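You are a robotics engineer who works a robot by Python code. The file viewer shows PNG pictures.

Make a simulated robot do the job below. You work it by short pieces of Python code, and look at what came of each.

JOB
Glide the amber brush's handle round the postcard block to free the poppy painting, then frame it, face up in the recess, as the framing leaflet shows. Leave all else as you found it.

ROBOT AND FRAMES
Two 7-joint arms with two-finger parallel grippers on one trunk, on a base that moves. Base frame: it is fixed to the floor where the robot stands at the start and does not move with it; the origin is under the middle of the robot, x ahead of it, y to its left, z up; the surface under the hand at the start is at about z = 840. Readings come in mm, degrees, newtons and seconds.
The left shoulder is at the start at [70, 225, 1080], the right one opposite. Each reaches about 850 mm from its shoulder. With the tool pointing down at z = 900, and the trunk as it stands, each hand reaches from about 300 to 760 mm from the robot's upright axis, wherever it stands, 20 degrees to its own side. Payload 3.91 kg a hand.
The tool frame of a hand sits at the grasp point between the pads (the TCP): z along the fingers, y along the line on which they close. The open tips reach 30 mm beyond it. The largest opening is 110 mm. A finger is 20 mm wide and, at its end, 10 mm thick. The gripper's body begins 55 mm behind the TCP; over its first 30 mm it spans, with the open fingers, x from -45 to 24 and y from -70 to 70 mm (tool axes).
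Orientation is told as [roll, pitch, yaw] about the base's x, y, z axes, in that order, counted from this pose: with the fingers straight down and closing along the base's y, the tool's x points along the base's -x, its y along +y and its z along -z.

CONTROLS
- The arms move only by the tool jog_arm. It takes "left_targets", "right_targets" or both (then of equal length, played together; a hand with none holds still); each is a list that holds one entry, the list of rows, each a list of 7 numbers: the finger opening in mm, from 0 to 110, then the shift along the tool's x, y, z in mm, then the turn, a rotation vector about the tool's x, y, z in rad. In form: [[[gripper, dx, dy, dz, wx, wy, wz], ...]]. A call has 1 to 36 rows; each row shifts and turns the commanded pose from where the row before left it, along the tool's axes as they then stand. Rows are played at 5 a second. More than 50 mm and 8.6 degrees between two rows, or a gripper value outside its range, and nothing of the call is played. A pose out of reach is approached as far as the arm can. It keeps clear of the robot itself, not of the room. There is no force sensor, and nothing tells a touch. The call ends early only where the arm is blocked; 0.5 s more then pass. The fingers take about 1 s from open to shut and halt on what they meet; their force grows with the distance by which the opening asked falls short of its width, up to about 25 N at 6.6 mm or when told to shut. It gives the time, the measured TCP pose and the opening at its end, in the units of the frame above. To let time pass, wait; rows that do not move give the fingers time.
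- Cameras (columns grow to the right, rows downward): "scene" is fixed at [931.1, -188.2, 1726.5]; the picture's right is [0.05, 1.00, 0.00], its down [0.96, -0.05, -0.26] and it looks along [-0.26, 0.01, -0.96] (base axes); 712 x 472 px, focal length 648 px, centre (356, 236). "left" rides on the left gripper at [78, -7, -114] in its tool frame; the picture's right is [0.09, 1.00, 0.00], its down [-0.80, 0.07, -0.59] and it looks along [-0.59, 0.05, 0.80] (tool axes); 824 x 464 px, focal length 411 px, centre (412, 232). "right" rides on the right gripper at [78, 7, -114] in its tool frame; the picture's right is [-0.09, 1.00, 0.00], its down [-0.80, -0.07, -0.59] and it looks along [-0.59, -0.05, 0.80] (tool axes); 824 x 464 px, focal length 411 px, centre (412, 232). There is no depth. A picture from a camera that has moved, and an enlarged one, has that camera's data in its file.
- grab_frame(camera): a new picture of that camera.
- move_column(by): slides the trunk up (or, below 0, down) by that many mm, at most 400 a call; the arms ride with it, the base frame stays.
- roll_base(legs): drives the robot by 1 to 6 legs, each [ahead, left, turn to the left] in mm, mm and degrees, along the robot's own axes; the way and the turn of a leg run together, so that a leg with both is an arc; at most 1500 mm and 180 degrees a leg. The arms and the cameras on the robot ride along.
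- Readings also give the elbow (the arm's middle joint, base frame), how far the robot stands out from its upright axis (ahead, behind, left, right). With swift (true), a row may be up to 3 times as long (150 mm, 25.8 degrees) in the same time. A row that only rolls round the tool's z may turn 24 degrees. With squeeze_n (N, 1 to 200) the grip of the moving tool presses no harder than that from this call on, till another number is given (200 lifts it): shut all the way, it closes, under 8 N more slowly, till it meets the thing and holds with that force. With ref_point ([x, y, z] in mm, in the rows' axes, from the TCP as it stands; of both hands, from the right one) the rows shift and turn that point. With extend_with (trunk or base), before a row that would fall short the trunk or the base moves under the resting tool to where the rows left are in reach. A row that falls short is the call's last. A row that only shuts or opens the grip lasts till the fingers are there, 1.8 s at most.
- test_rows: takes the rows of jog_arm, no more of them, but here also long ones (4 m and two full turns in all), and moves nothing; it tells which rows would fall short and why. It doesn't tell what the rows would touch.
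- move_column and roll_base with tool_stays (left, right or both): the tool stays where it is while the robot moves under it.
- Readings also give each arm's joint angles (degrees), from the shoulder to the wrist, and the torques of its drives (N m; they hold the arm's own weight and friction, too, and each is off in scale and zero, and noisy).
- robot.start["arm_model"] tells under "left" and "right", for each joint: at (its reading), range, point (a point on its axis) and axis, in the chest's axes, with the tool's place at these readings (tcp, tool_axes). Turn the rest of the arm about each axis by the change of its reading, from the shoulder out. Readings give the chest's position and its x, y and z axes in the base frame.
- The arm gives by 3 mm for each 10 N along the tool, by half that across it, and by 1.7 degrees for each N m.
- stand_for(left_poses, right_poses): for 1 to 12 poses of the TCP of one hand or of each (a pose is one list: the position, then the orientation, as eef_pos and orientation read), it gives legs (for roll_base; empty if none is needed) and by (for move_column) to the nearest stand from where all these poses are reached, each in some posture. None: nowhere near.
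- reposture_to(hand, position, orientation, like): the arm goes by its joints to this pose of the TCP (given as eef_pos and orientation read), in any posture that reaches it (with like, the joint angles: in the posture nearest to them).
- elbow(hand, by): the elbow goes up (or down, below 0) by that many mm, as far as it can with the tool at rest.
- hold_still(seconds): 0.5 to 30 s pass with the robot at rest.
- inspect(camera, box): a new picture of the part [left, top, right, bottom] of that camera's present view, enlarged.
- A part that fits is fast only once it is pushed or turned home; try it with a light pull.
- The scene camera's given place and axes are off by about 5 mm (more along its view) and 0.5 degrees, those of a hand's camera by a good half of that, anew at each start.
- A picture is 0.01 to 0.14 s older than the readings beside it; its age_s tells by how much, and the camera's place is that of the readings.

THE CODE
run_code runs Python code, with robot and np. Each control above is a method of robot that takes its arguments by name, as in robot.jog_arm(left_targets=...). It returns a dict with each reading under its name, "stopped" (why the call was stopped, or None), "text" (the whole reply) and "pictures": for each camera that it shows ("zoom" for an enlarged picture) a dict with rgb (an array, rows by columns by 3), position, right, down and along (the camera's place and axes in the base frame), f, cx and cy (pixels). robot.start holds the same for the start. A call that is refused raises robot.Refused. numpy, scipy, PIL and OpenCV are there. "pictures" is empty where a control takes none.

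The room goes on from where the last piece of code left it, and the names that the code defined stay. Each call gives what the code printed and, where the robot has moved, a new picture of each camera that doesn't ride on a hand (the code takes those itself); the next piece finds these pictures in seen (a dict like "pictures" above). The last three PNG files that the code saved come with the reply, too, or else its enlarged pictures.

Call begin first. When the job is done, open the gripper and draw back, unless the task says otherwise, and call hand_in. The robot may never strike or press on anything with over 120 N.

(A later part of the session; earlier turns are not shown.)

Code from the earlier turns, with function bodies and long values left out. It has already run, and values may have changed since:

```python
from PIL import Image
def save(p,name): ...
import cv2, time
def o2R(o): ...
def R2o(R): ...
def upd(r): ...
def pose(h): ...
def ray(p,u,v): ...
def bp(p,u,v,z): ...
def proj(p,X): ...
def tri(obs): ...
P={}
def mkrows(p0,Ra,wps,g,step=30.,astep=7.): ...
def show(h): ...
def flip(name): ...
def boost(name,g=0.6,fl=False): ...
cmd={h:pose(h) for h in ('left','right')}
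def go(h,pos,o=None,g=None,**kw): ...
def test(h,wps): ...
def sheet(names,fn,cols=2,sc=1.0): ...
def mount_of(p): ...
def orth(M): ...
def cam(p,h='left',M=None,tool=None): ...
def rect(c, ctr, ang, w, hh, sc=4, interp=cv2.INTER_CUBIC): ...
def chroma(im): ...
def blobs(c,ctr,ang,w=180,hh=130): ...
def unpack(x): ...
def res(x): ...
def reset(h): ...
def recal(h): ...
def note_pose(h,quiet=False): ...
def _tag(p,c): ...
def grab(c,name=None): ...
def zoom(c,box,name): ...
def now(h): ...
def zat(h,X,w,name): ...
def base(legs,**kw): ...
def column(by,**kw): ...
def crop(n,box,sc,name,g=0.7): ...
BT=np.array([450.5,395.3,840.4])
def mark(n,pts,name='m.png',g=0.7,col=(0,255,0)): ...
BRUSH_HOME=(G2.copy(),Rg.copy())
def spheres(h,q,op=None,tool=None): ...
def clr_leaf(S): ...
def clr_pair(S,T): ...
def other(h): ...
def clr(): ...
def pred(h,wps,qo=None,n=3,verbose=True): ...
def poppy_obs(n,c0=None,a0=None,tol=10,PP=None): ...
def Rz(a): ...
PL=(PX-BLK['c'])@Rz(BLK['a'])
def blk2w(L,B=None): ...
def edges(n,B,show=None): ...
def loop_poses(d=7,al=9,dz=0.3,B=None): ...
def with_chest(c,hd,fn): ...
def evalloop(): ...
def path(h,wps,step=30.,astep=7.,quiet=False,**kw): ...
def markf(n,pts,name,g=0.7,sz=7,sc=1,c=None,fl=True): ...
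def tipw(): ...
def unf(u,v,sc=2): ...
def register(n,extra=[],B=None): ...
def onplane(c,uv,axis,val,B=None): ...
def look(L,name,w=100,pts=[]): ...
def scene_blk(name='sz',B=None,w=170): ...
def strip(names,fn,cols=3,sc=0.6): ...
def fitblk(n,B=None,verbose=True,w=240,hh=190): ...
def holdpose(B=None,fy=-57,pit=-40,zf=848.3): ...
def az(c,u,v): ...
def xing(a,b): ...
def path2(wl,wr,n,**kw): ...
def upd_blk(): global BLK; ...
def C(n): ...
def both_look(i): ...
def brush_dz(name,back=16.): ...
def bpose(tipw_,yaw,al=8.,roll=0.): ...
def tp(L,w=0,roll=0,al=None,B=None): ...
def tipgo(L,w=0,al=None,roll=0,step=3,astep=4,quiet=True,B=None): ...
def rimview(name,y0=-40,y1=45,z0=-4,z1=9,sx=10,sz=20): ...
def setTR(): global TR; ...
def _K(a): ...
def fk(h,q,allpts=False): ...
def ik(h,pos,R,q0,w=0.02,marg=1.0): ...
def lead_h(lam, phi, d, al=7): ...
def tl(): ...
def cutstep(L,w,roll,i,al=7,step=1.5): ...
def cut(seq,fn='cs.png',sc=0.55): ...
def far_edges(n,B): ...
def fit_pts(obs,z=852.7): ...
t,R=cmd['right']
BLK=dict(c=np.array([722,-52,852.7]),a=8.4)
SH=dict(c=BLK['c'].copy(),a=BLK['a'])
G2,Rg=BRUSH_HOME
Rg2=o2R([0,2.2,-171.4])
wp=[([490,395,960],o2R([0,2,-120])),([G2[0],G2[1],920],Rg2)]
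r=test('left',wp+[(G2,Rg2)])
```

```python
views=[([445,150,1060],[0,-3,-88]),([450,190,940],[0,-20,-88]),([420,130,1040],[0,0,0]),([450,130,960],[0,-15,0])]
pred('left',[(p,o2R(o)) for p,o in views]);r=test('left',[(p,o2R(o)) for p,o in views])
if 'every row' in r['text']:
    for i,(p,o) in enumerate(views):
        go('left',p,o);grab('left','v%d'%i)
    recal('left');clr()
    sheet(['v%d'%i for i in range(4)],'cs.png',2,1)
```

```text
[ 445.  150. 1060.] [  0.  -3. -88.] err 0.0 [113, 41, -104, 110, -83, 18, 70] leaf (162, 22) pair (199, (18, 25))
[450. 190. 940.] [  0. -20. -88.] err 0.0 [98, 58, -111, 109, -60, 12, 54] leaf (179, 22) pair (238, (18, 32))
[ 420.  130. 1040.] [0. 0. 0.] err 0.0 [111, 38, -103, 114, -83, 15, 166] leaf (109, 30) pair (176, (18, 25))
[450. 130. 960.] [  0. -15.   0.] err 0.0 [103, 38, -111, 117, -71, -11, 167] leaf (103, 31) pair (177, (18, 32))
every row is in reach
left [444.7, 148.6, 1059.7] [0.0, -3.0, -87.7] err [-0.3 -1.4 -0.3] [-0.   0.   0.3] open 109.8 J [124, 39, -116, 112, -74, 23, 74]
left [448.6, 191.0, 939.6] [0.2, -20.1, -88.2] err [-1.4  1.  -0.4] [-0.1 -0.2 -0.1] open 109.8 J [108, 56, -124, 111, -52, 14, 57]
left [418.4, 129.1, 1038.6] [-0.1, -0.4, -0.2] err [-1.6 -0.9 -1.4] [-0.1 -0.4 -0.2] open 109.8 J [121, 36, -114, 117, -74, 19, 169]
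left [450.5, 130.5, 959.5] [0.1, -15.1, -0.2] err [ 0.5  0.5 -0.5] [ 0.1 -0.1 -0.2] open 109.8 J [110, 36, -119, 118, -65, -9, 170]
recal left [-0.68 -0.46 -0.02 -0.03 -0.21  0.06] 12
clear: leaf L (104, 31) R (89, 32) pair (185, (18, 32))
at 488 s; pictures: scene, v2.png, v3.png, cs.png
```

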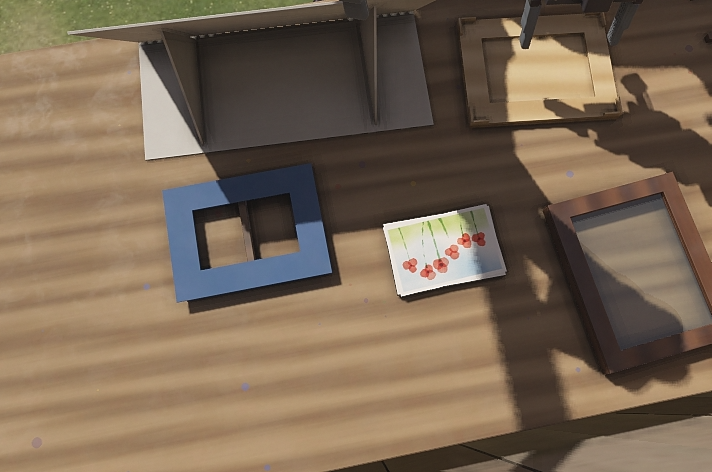

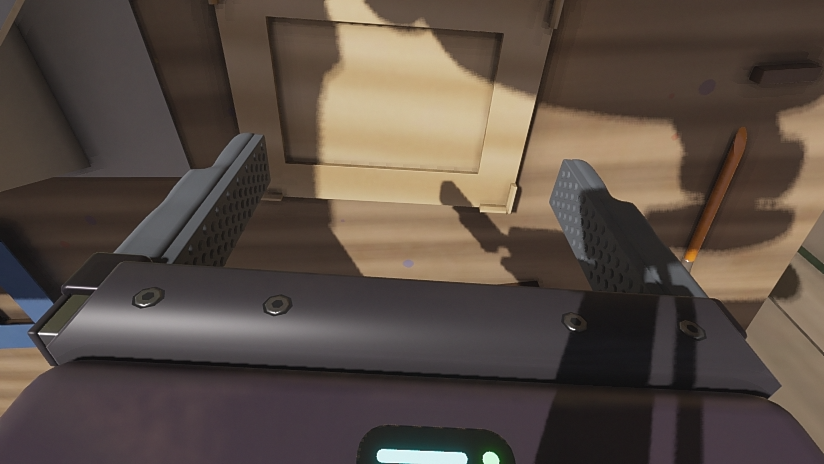

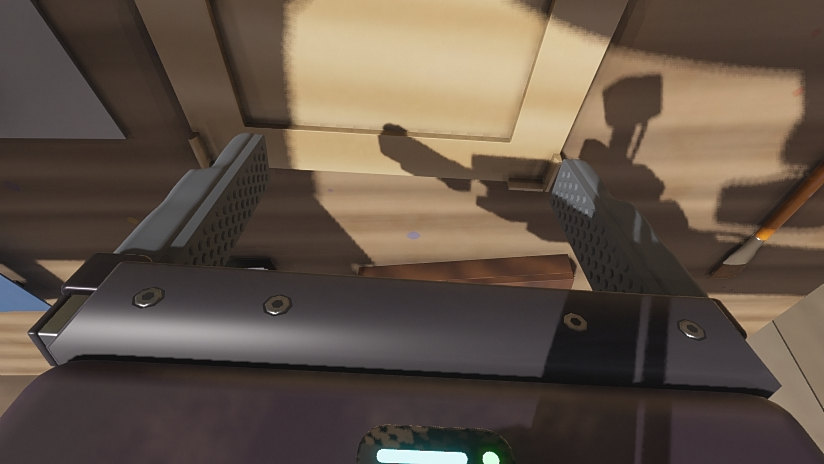

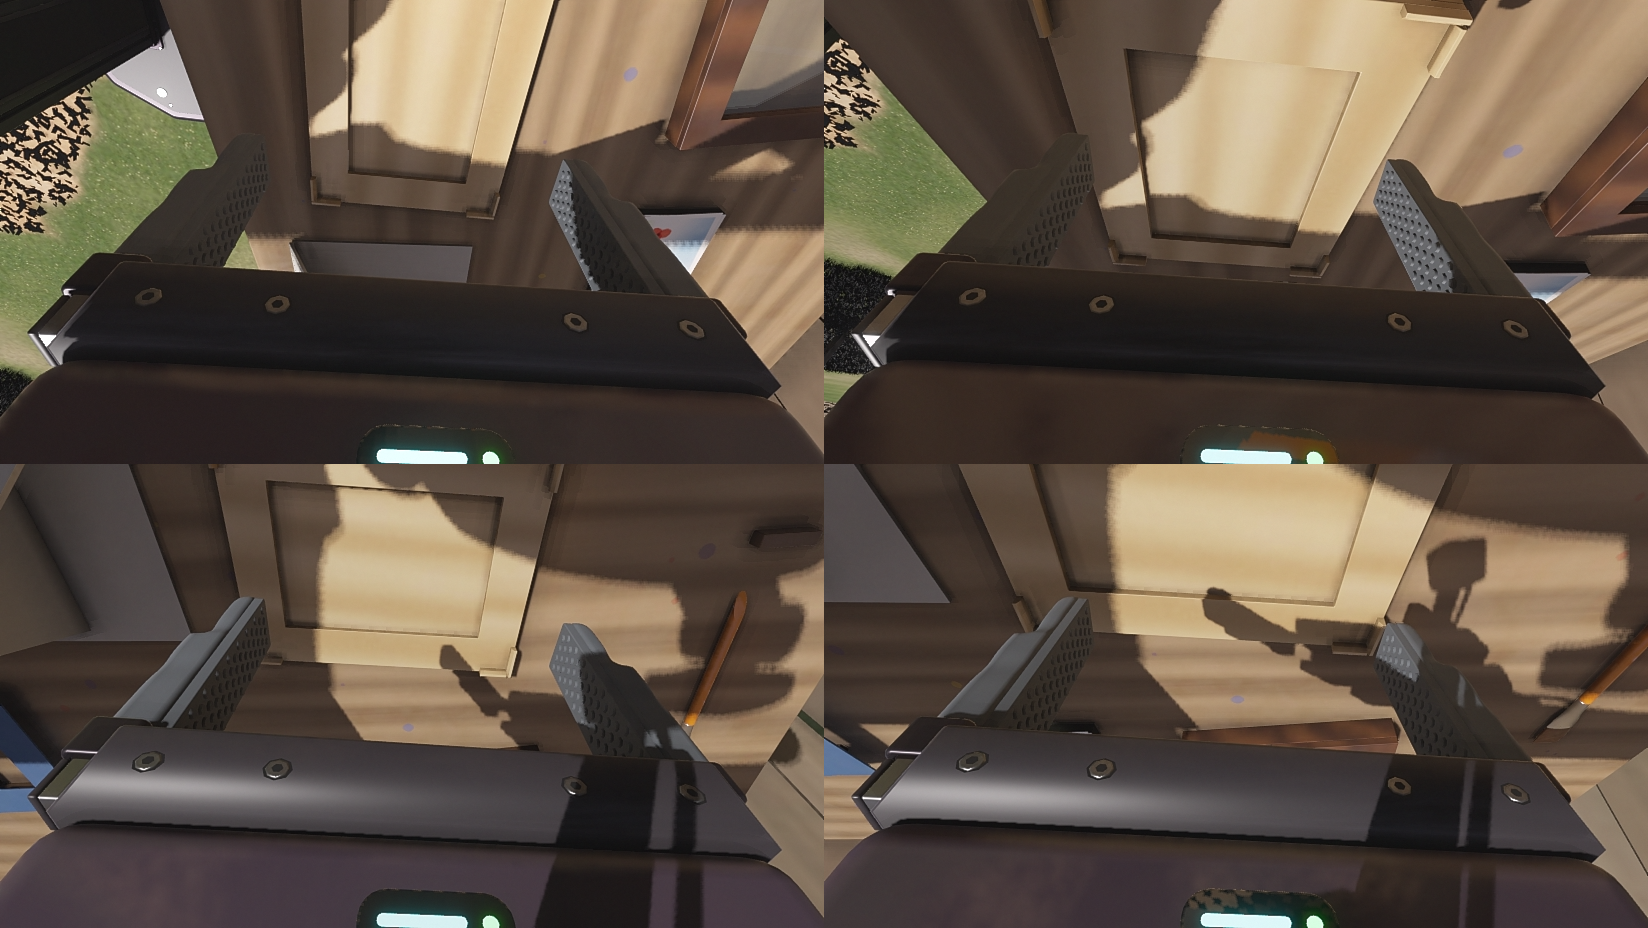

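```python
ro={'nr':[('v2',266.5,17.5),('v0',349,173),('v1',1151-824,238)],'nl':[('v2',503.5,33),('v1',1125-824,49)],'fl':[('v2',479.5,173),('v3',511,141),('v1',1360-824,72)],'fr':[('v2',285,163),('v3',244,126),('v0',465,183),('v1',1290-824,246)]}
RC={}
for k,v in ro.items():
    RC[k],e=tri([(C(n),u,w) for n,u,w in v]);print(k,RC[k].round(1),e)
zat('left',[525,210,855],110,'z1');boost('z1',0.8,True)
im,ok,X=rect(C('v2'),[445,113,852],0,280,220,sc=4);Image.fromarray(im).save('t.png')
```

```text
nr [400.1  32.2 854.5] [[0.8, 0.3], [-0.6, 0.8], [0.4, -0.4]]
nl [396.9 186.7 854. ] [[-0.7, 1.1], [-1.7, -0.9]]
fl [501.6 189.6 853.8] [[-1.0, 0.5], [0.3, 1.8], [-2.5, -2.2]]
fr [505.9  32.6 852.2] [[0.2, -0.6], [1.3, -0.6], [0.7, 1.1], [-0.2, 0.1]]
at 488 s; pictures: z1.png, t.png
```

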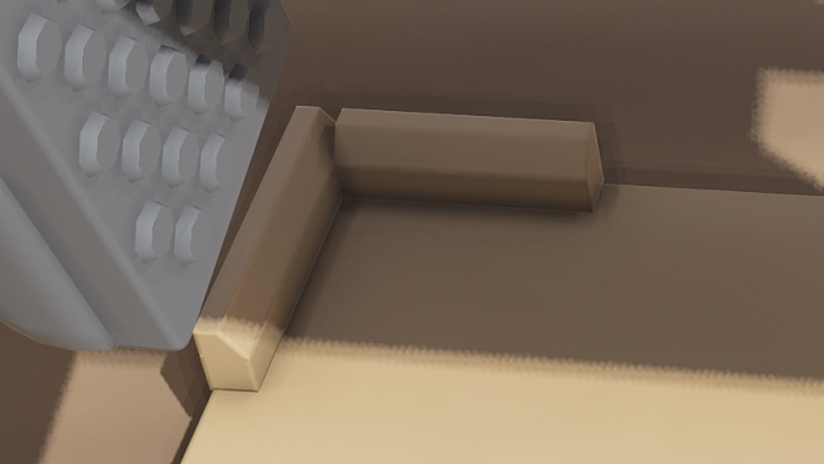

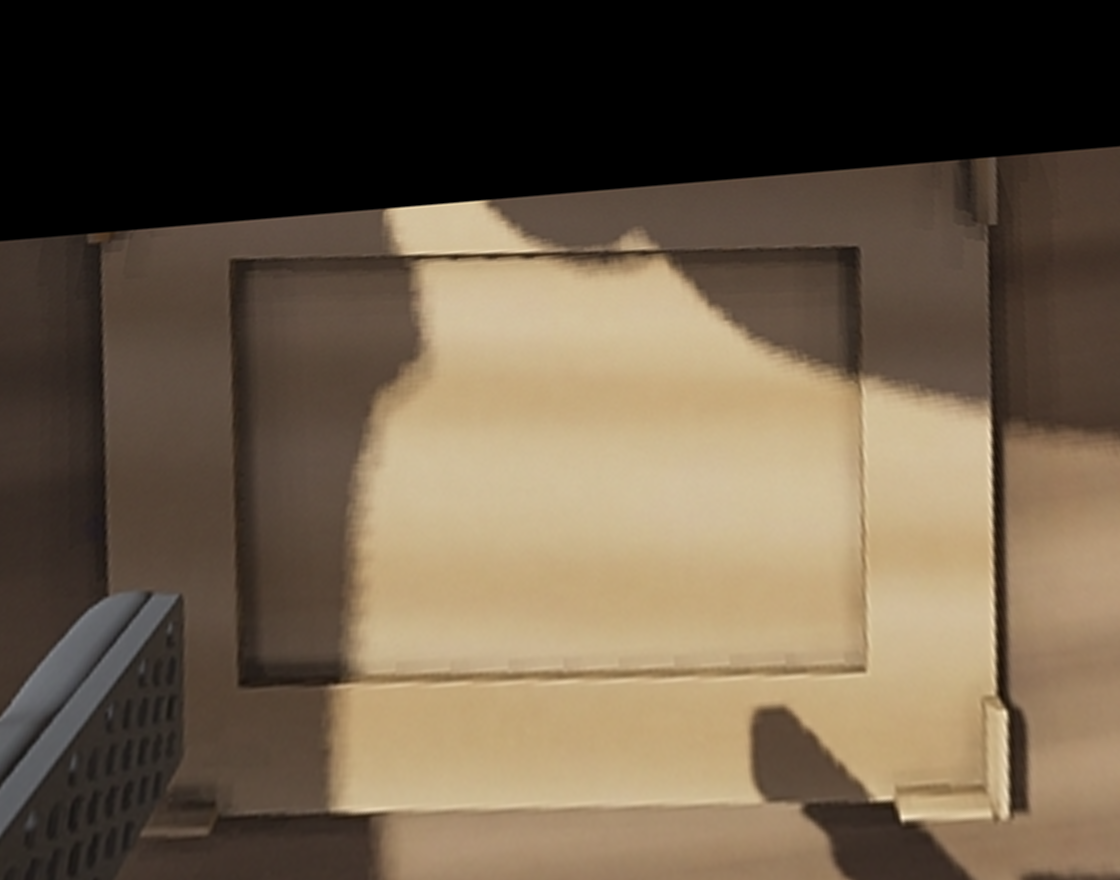

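```python
go('left',[420,150,1070],[0,3,0],quiet=True)
zoom('left',[200,0,620,237],'v4')
go('left',[480,330,1050],[0,0,-30],quiet=True)
zoom('scene',[450,0,640,140],'v5')
im1,ok,X=rect(C('v4'),[451,110,853],1.3,250,200,sc=5)
im2,ok,X=rect(C('v5'),[451,110,853],1.3,250,200,sc=5)
def gridim(im,sc,w,hh,lines_u,lines_v,g=0.75):
    im=np.ascontiguousarray((255*(im/255.)**g).astype(np.uint8))
    for u in lines_u:
        for v in np.arange(-hh/2,hh/2,5): cv2.circle(im,(int((u+w/2)*sc),int((v+hh/2)*sc)),1,(0,0,255),-1)
    for v in lines_v:
        for u in np.arange(-w/2,w/2,5): cv2.circle(im,(int((u+w/2)*sc),int((v+hh/2)*sc)),1,(0,0,255),-1)
    return im
Image.fromarray(gridim(im1,5,250,200,[-111,-78,78,111],[-86,-53,53,86])).save('t1.png')
Image.fromarray(gridim(im2,5,250,200,[-111,-78,78,111],[-86,-53,53,86])).save('t2.png')
```

```text
at 492 s; pictures: scene, v5.png, t1.png, t2.png
```

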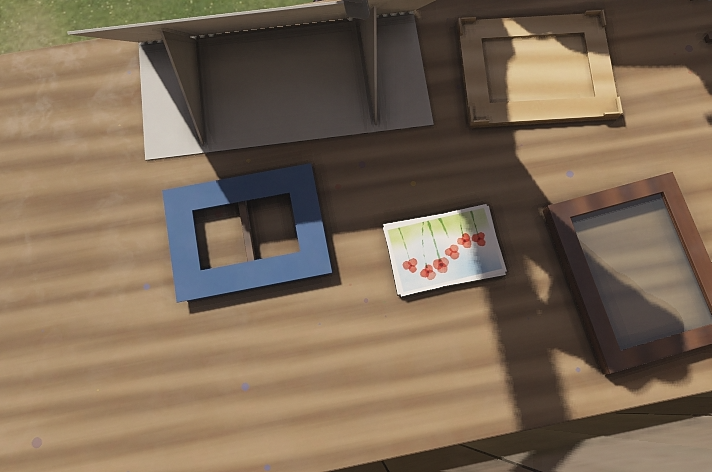

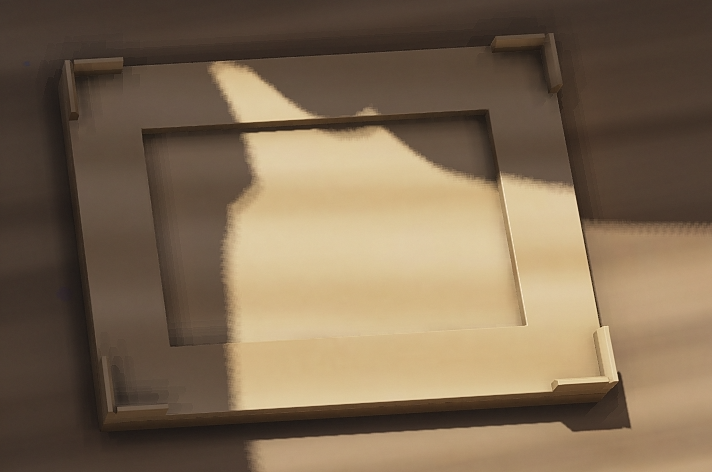

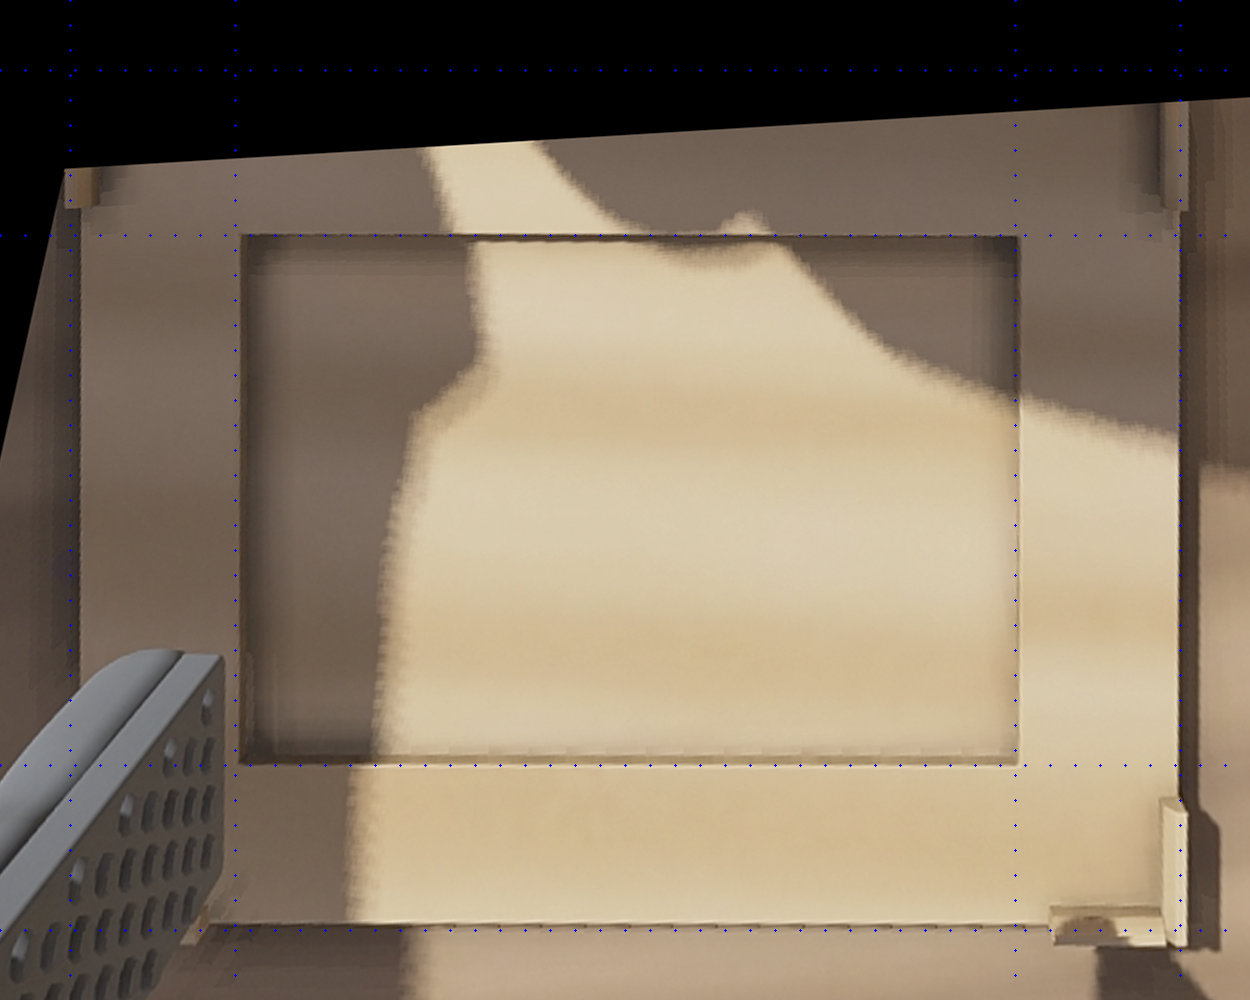

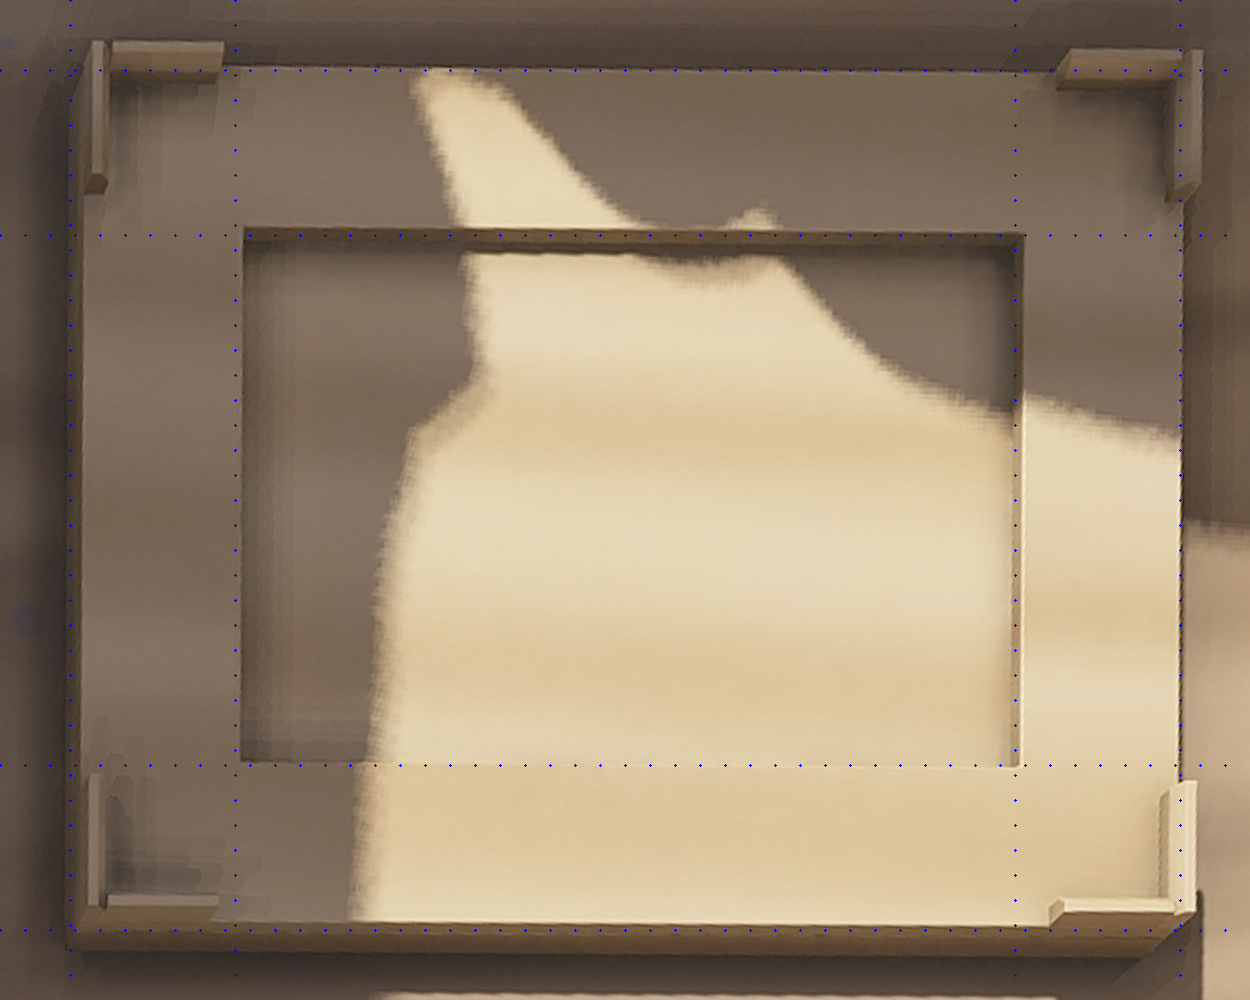

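```python
BACK=dict(c=np.array([451.,111.,853.]),a=1.2)
go('left',[520,200,1000],[0,0,-80])
base([[150,-45,0]]);clr()
Rs=o2R([0,0,SH['a']-90]);g=blk2w([0,-20,0],SH)
pl=blk2w([0,32,0],BACK)
wp=[([g[0],g[1]+30,980],Rs),([g[0],g[1],883],Rs),([g[0],g[1]+50,883],Rs),([pl[0],pl[1],950],o2R([0,0,-88.8])),([pl[0],pl[1],884],o2R([0,0,-88.8]))]
pred('left',wp);test('left',wp)
```

```text
left [518.1, 197.8, 1001.2] [-0.2, 0.3, -80.0] err [-1.9 -2.2  1.2] [0.3 0.2 0. ] open 109.8 J [118, 33, -128, 95, -67, 21, 68]
base None [143.3, -45.3, -0.4] [669.0, 150.2, 1000.8] [666.0, -197.8, 1220.5]
clear: leaf L (195, 21) R (134, 32) pair (232, (17, 25))
[725. -40. 980.] [  0.   0. -79.] err 0.0 [106, -3, -125, 59, -66, 32, 75] leaf (158, 21) pair (70, (17, 25))
[725. -70. 883.] [  0.   0. -79.] err 0.0 [94, -12, -130, 46, -60, 30, 76] leaf (105, 11) pair (62, (17, 32))
[725. -20. 883.] [  0.   0. -79.] err 0.0 [96, -2, -129, 56, -59, 26, 75] leaf (116, 11) pair (81, (17, 32))
[450. 143. 950.] [  0.   0. -89.] err 0.0 [122, 49, -133, 140, -63, 0, 85] leaf (81, 18) pair (142, (17, 32))
[450. 143. 884.] [  0.   0. -89.] err 0.0 [110, 45, -138, 134, -55, -11, 81] leaf (123, 18) pair (282, (18, 32))
every row is in reach
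at 496 s; pictures: scene
```

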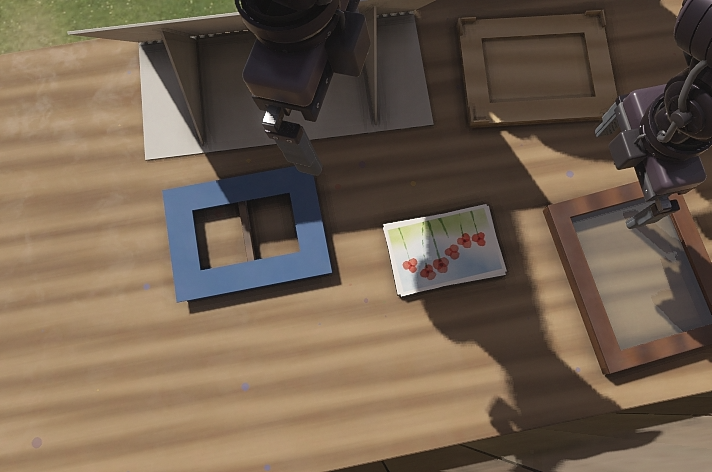

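```python
wr=[([740,-260,1080],o2R([0,-25,90])),([745,-220,960],o2R([0,-32,95]))]
pred('right',wr)
path('right',wr[:1]);r=upd(robot.elbow(hand='right',by=50));clr();pred('right',wr[1:])
```

```text
[ 740. -260. 1080.] [ -0. -25.  90.] err 0.0 [122, 34, -133, 74, -52, 50, 48] leaf (132, 32) pair (262, (25, 17))
[ 745. -220.  960.] [  0. -32.  95.] err 0.0 [104, 32, -130, 69, -39, 47, 47] leaf (105, 10) pair (329, (25, 21))
right [740.4, -259.9, 1079.9] [0.0, -24.8, 90.0] err [ 0.4  0.1 -0.1] [-0.2 -0.   0. ] open 110.1 J [119, 36, -126, 74, -60, 46, 44]
clear: leaf L (196, 21) R (152, 35) pair (330, (0, 0))
[ 745. -220.  960.] [  0. -32.  95.] err 0.0 [108, 30, -140, 71, -26, 50, 56] leaf (109, 11) pair (329, (25, 21))
at 499 s; pictures: scene
```

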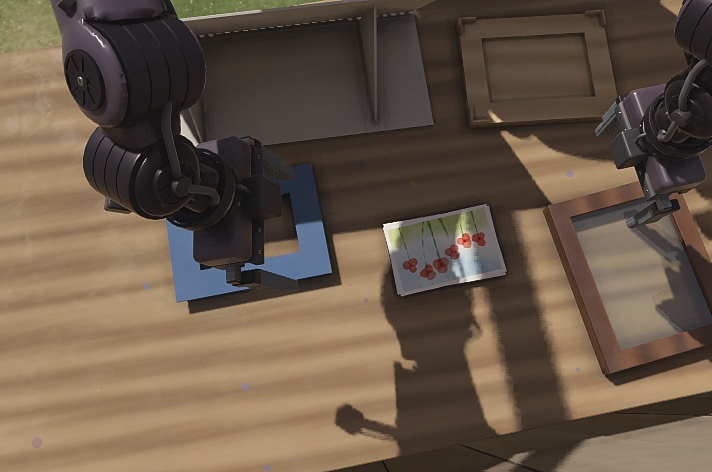

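```python
path('right',[([748,-205,925],o2R([0,-35,97]))],step=20);clr()
g=blk2w([0,-20,0],SH)
path('left',[([g[0],g[1]+30,980],Rs,88)]);clr()
zoom('left',[230,0,610,214],'w0');B0=fitblk('w0',SH)
path('left',[([g[0],g[1],915],Rs,88)]);
path('left',[([g[0],g[1],886],Rs,88)],step=8);clr();recal('left')
grab('left','w1');B1=fitblk('w1',SH)
zat('right',g+[0,0,5],260,'w2');boost('w2',0.75,True)
```

```text
right [748.5, -204.3, 925.6] [0.3, -34.7, 96.5] err [0.5 0.7 0.6] [-0.3  0.2 -0.3] open 110.1 J [97, 31, -126, 65, -37, 48, 44]
clear: leaf L (196, 21) R (79, 10) pair (326, (21, 25))
left [724.2, -39.7, 978.7] [0.0, 0.0, -79.3] err [-1.1  0.7 -1.3] [0.  0.  0.1] open 87.7 J [106, -1, -122, 61, -68, 29, 75]
clear: leaf L (165, 21) R (77, 10) pair (132, (21, 22))
w0 n 3 [722.2  -51.98 852.7 ] a 10.38 scale 1.0063
left [723.6, -69.9, 914.6] [-0.1, -0.1, -79.3] err [-1.7  0.5 -0.4] [-0.1  0.1  0.1] open 87.7 J [98, -8, -126, 53, -63, 28, 76]
left [725.0, -69.5, 884.3] [-0.1, 0.0, -79.3] err [-0.3  0.9 -1.7] [-0.   0.1  0.1] open 87.7 J [93, -9, -124, 48, -65, 24, 73]
clear: leaf L (111, 11) R (78, 10) pair (81, (24, 32))
recal left [-0.81  0.51 -0.85 -0.03  0.04  0.07] 4
w1 n 3 [721.54 -52.   852.7 ] a 10.38 scale 0.9960
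at 507 s; pictures: scene, w0.png, w1.png, w2.png
```

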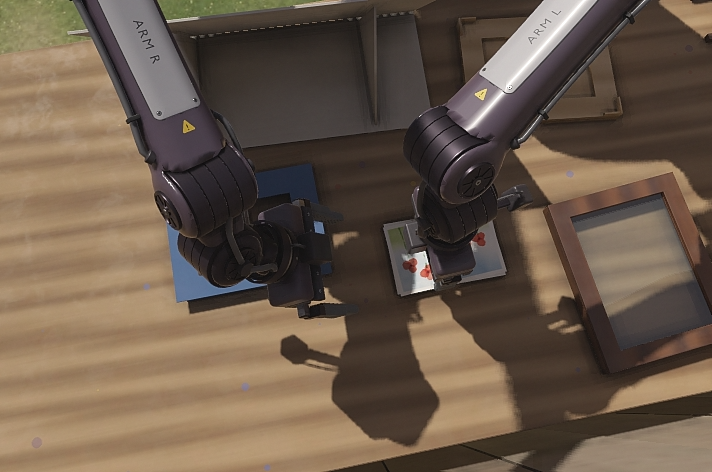

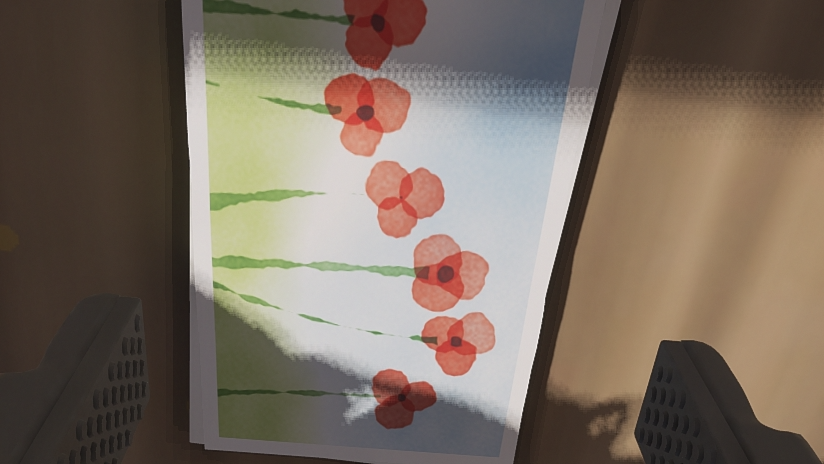

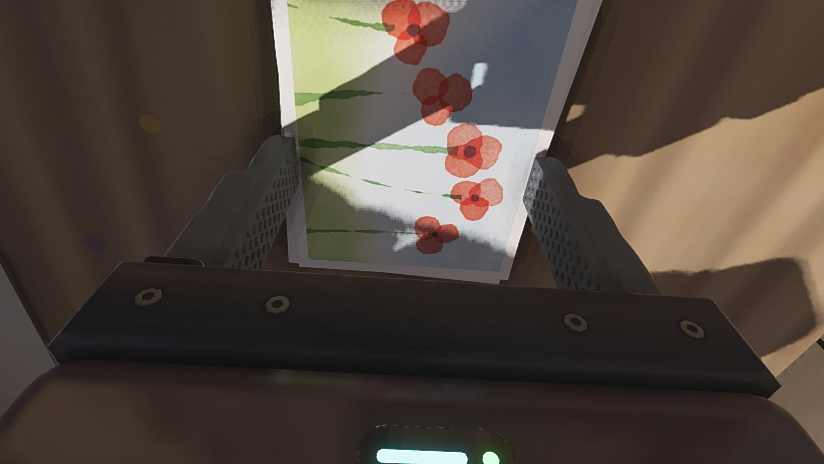

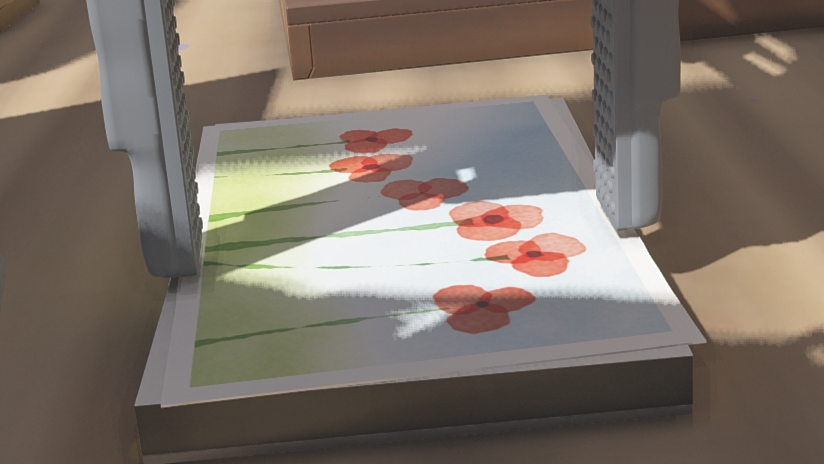

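```python
e2=Rz(8.5)@[0,1,0]
p0=np.array([g[0],g[1],882.0])
go('left',p0,step=1)
zat('right',g+[0,0,5],260,'w2');boost('w2',0.75,True)
go('left',p0+12*e2,step=1.5)
zat('right',g+[0,0,5],260,'w3');boost('w3',0.75,True)
```

```text
left [726.0, -69.9, 882.6] [0.0, -0.1, -79.3] err [0.7 0.5 0.6] [-0.1 -0.1  0. ] open 87.7 J [92, -9, -124, 47, -65, 24, 72]
left [724.5, -58.3, 883.0] [0.0, -0.1, -79.3] err [0.9 0.2 1. ] [-0.1 -0.1  0. ] open 87.7 J [93, -7, -123, 50, -64, 23, 72]
at 510 s; pictures: scene, w2.png, w3.png
```

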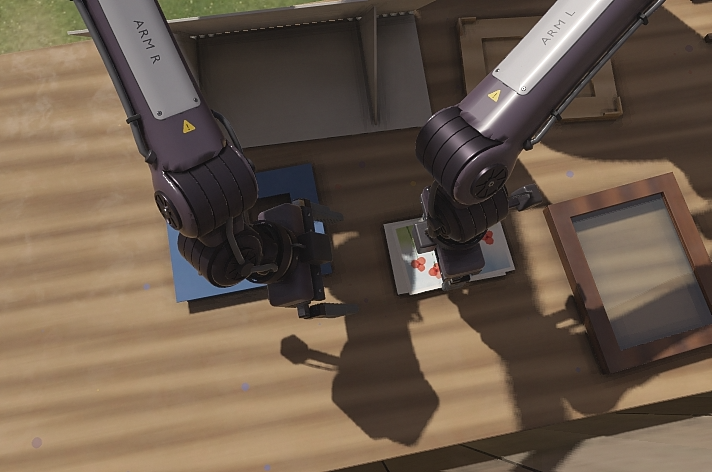

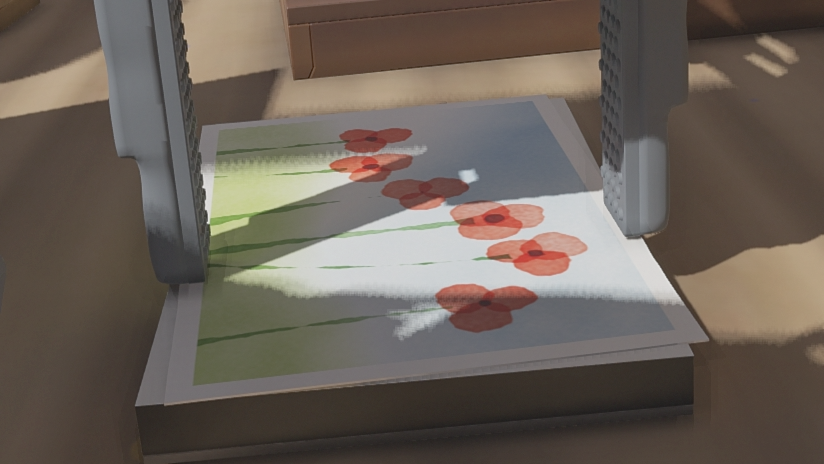

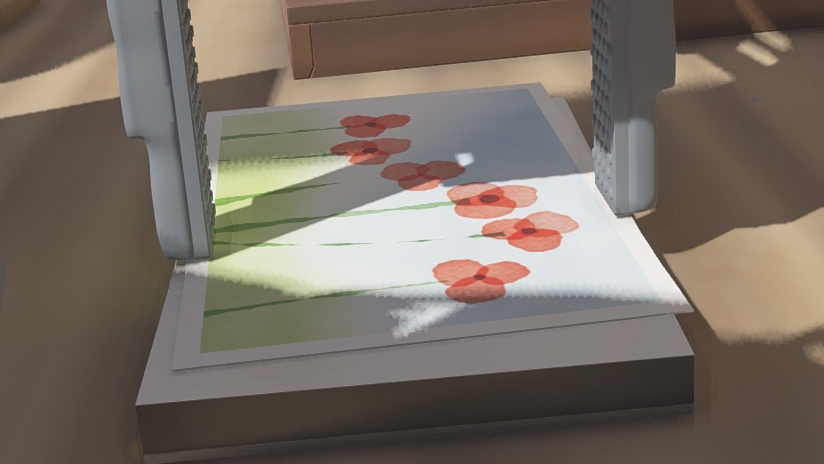

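```python
p1=p0+56*(Rz(7.5)@[0,1,0])
go('left',p1,o2R([0,0,9.0-90]),step=2.5)
go('left',p1+[0,0,6],step=2)
go('left',p1+[0,30,70],g=110)
zat('right',p1+[0,0,-28],260,'w3');boost('w3',0.75,True)
grab('left','w4');SH=fitblk('w4',dict(c=SH['c']+p1-p0,a=9.))
```

```text
left [718.9, -16.0, 883.8] [0.0, 0.0, -80.9] err [ 0.9 -1.1  1.8] [0.  0.  0.1] open 87.7 J [95, 1, -124, 60, -62, 21, 72]
left [718.6, -13.9, 888.0] [0.0, 0.1, -80.9] err [0.6 1.  0. ] [0.1 0.  0.1] open 87.7 J [96, 2, -124, 61, -62, 21, 72]
left [718.1, 15.4, 951.2] [0.0, 0.0, -81.2] err [ 0.1  0.3 -0.8] [ 0.   0.  -0.2] open 110.1 J [104, 9, -121, 69, -68, 22, 70]
w4 n 4 [714.28   4.08 852.7 ] a 9.36 scale 0.9969
at 515 s; pictures: scene, w3.png, w4.png
```

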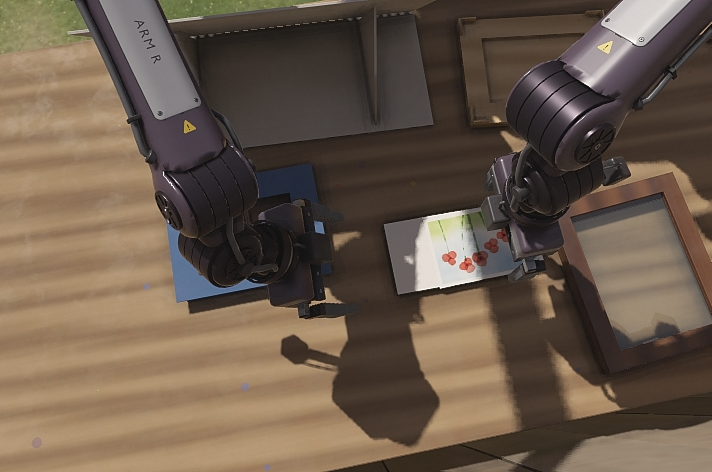

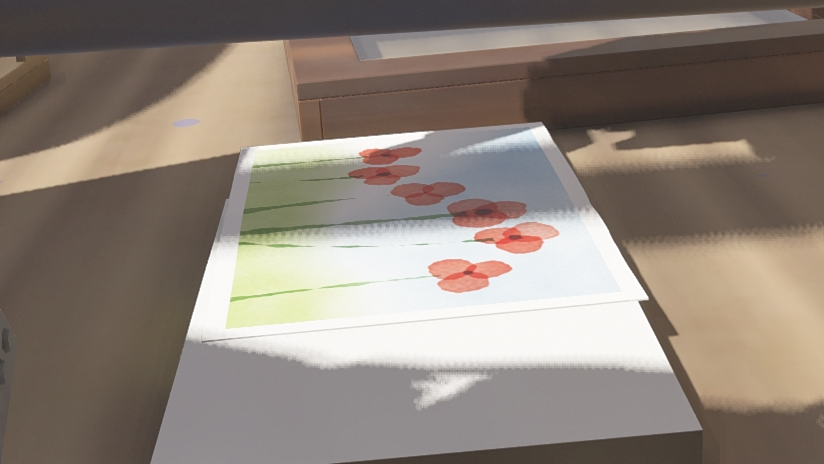

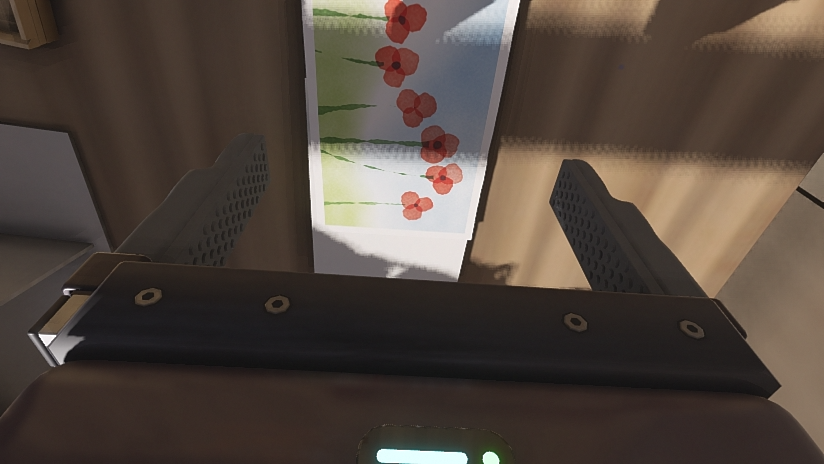

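```python
Rs=o2R([0,0,SH['a']-90]);g=blk2w([0,32.5,0],SH)
path('left',[([g[0],g[1],900],Rs,110)],step=20)
grab('left','w4');S2=fitblk('w4',SH)
g=blk2w([0,32.5,0],S2);g[2]=877.8;print(g)
path('left',[(g,Rs,110)],step=5)
go('left',g,g=104)
zat('right',g+[0,-10,-24],260,'w2');boost('w2',0.75,True)
go('left',g,g=99.0);r=upd(robot.hold_still(seconds=0.5));print(r['left_opening'])
zat('right',g+[0,-10,-24],260,'w3');boost('w3',0.75,True)
```

```text
left [709.9, 36.9, 899.9] [-0.2, 0.2, -80.7] err [ 0.9  0.8 -0.1] [ 0.2  0.2 -0.1] open 110.1 J [98, 12, -122, 71, -64, 17, 70]
w4 n 4 [714.99   2.75 852.7 ] a 9.21 scale 1.0069
[709.79184529  34.83416453 877.8       ]
left [711.5, 35.4, 878.0] [-0.1, 0.2, -80.7] err [1.7 0.6 0.2] [ 0.2  0.1 -0.1] open 110.1 J [96, 11, -123, 68, -62, 16, 70]
left [711.3, 35.8, 877.7] [-0.1, 0.2, -80.7] err [ 1.5  1.  -0.1] [ 0.2  0.1 -0.1] open 104.0 J [96, 11, -123, 68, -62, 16, 70]
left [710.6, 36.6, 877.8] [0.3, 0.1, -80.8] err [0.8 1.8 0. ] [ 0.1 -0.3 -0.2] open 99.5 J [96, 11, -123, 69, -62, 16, 70]
99.5
at 519 s; pictures: scene, w4.png, w2.png, w3.png
```

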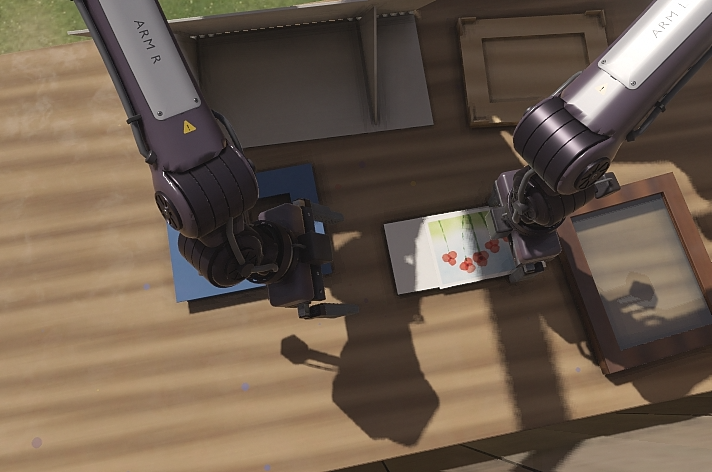

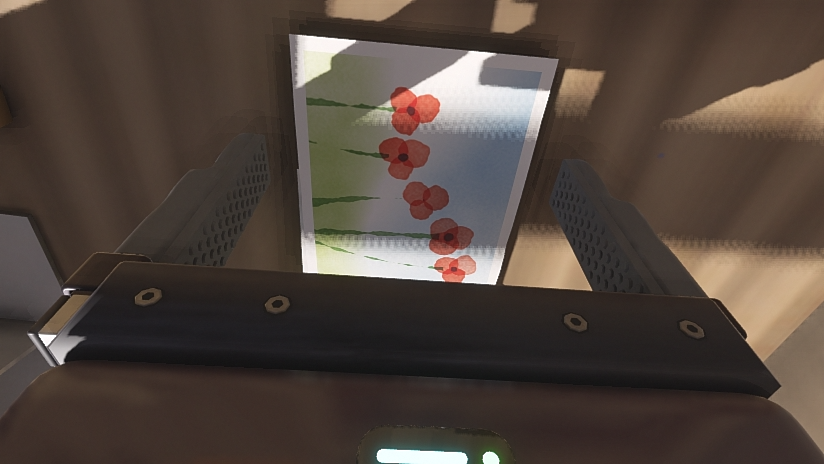

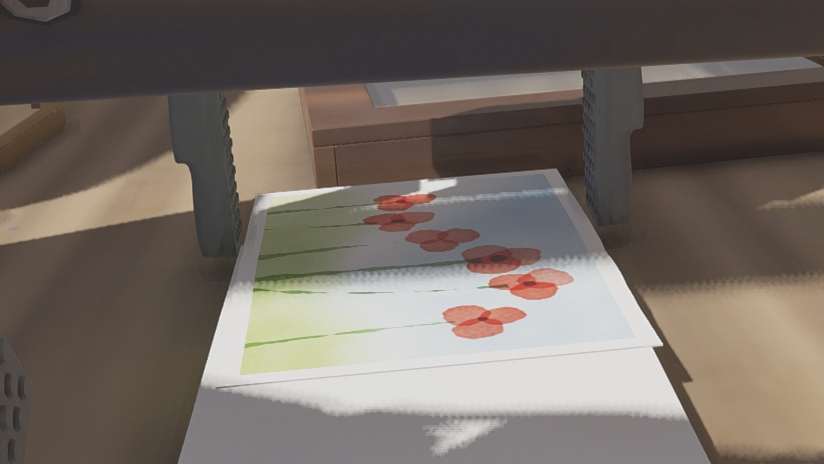

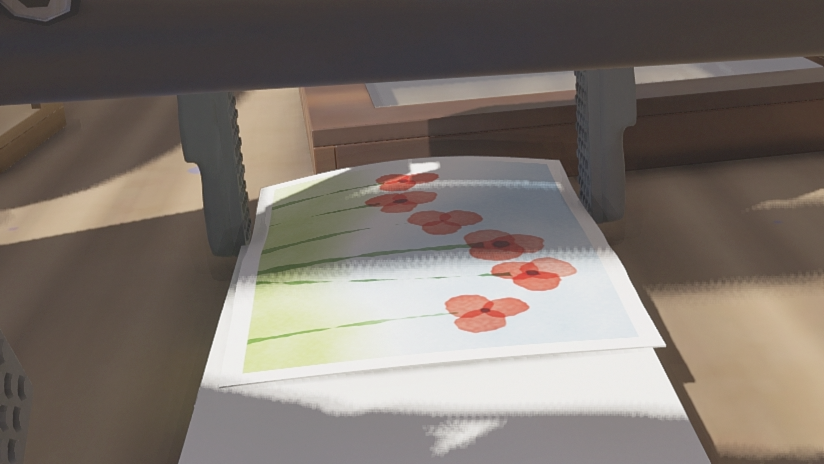

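```python
go('left',g+[0,0,5],step=1)
zat('right',g+[0,-10,-20],260,'w2');boost('w2',0.75,True)
go('left',g+[0,0,16],step=2);r=upd(robot.hold_still(seconds=2));print(r['left_opening'])
zat('right',g+[0,-10,-14],260,'w3');boost('w3',0.75,True)
grab('left','w5')
```

```text
left [709.4, 36.1, 883.7] [0.3, 0.1, -80.8] err [-0.4  1.3  0.9] [ 0.1 -0.3 -0.2] open 99.5 J [96, 11, -122, 70, -62, 16, 70]
left [710.0, 35.0, 894.8] [0.3, 0.1, -80.8] err [0.2 0.2 1. ] [ 0.1 -0.3 -0.2] open 99.5 J [97, 12, -122, 70, -63, 16, 70]
99.5
at 524 s; pictures: scene, w2.png, w3.png, w5.png
```

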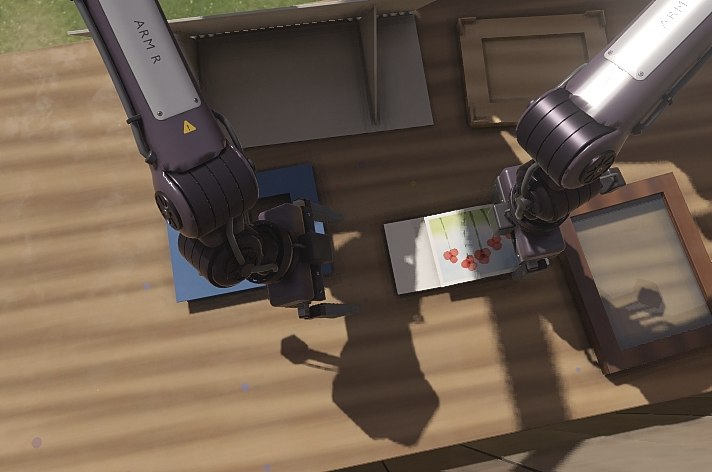

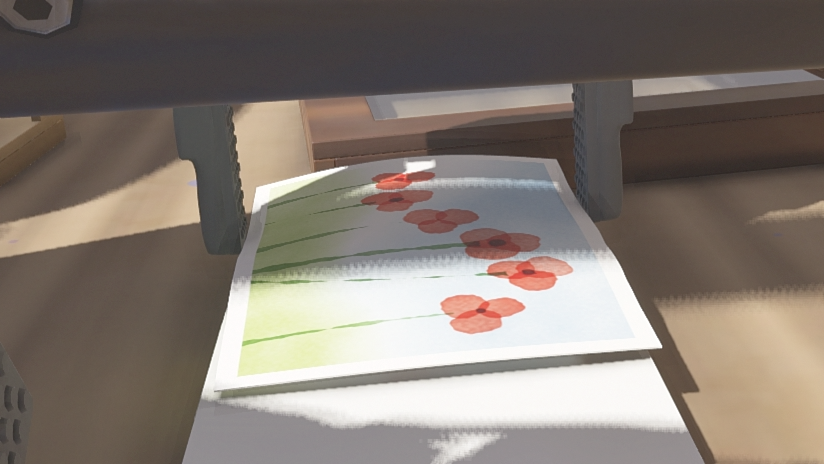

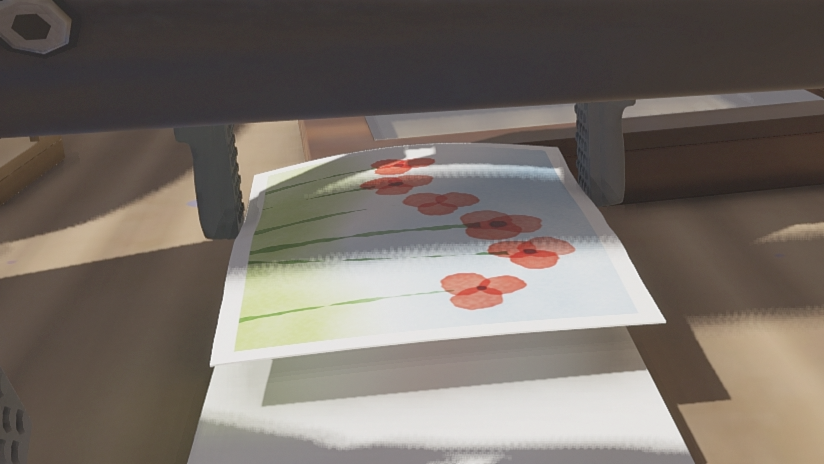

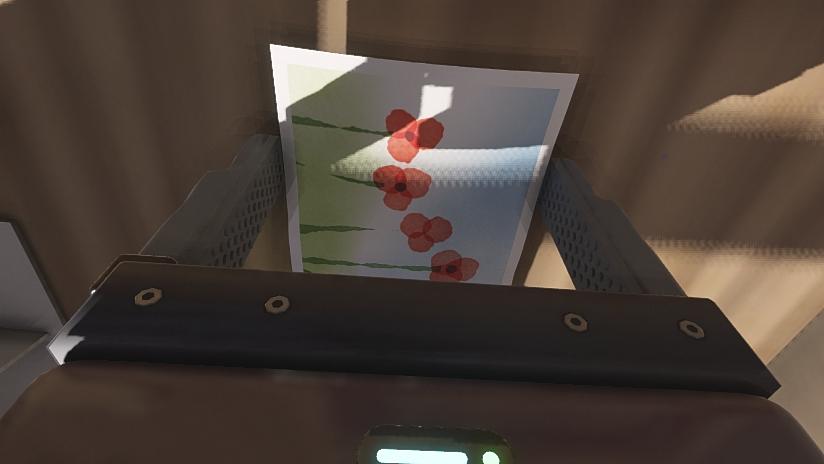

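```python
def intool(n,u,v,axis,val):
    p=P[n];c=cam(p,p['hand'],tool=(np.zeros(3),np.eye(3)));o,d=ray(c,u,v);return o+d*(val-o[axis])/d[axis]
print(intool('w5',270.5,44,1,-49.8),intool('w5',579,73.5,1,49.8))
Rp=o2R([0,0,BACK['a']-90]);pl=blk2w([0,32.5,0],BACK)
path('left',[([g[0],g[1],912],Rs,None,4),([pl[0],pl[1],912],Rp,None,10)]);clr()
go('left',[pl[0],pl[1],895],step=4)
grab('left','w6');zat('scene',BACK['c'],190,'sz')
```

```text
[ 41.29429052 -49.8         30.27372718] [41.78598425 49.8        25.50738118]
left [450.2, 145.4, 911.9] [0.1, 0.2, -89.1] err [-0.1  1.9 -0.1] [ 0.2 -0.1 -0.3] open 99.5 J [107, 52, -125, 137, -67, -9, 81]
clear: leaf L (126, 18) R (77, 10) pair (330, (0, 0))
left [450.5, 144.1, 895.4] [0.1, 0.2, -89.1] err [0.2 0.6 0.4] [ 0.2 -0.1 -0.3] open 99.5 J [104, 52, -126, 135, -66, -12, 80]
at 533 s; pictures: scene, w6.png, sz.png
```

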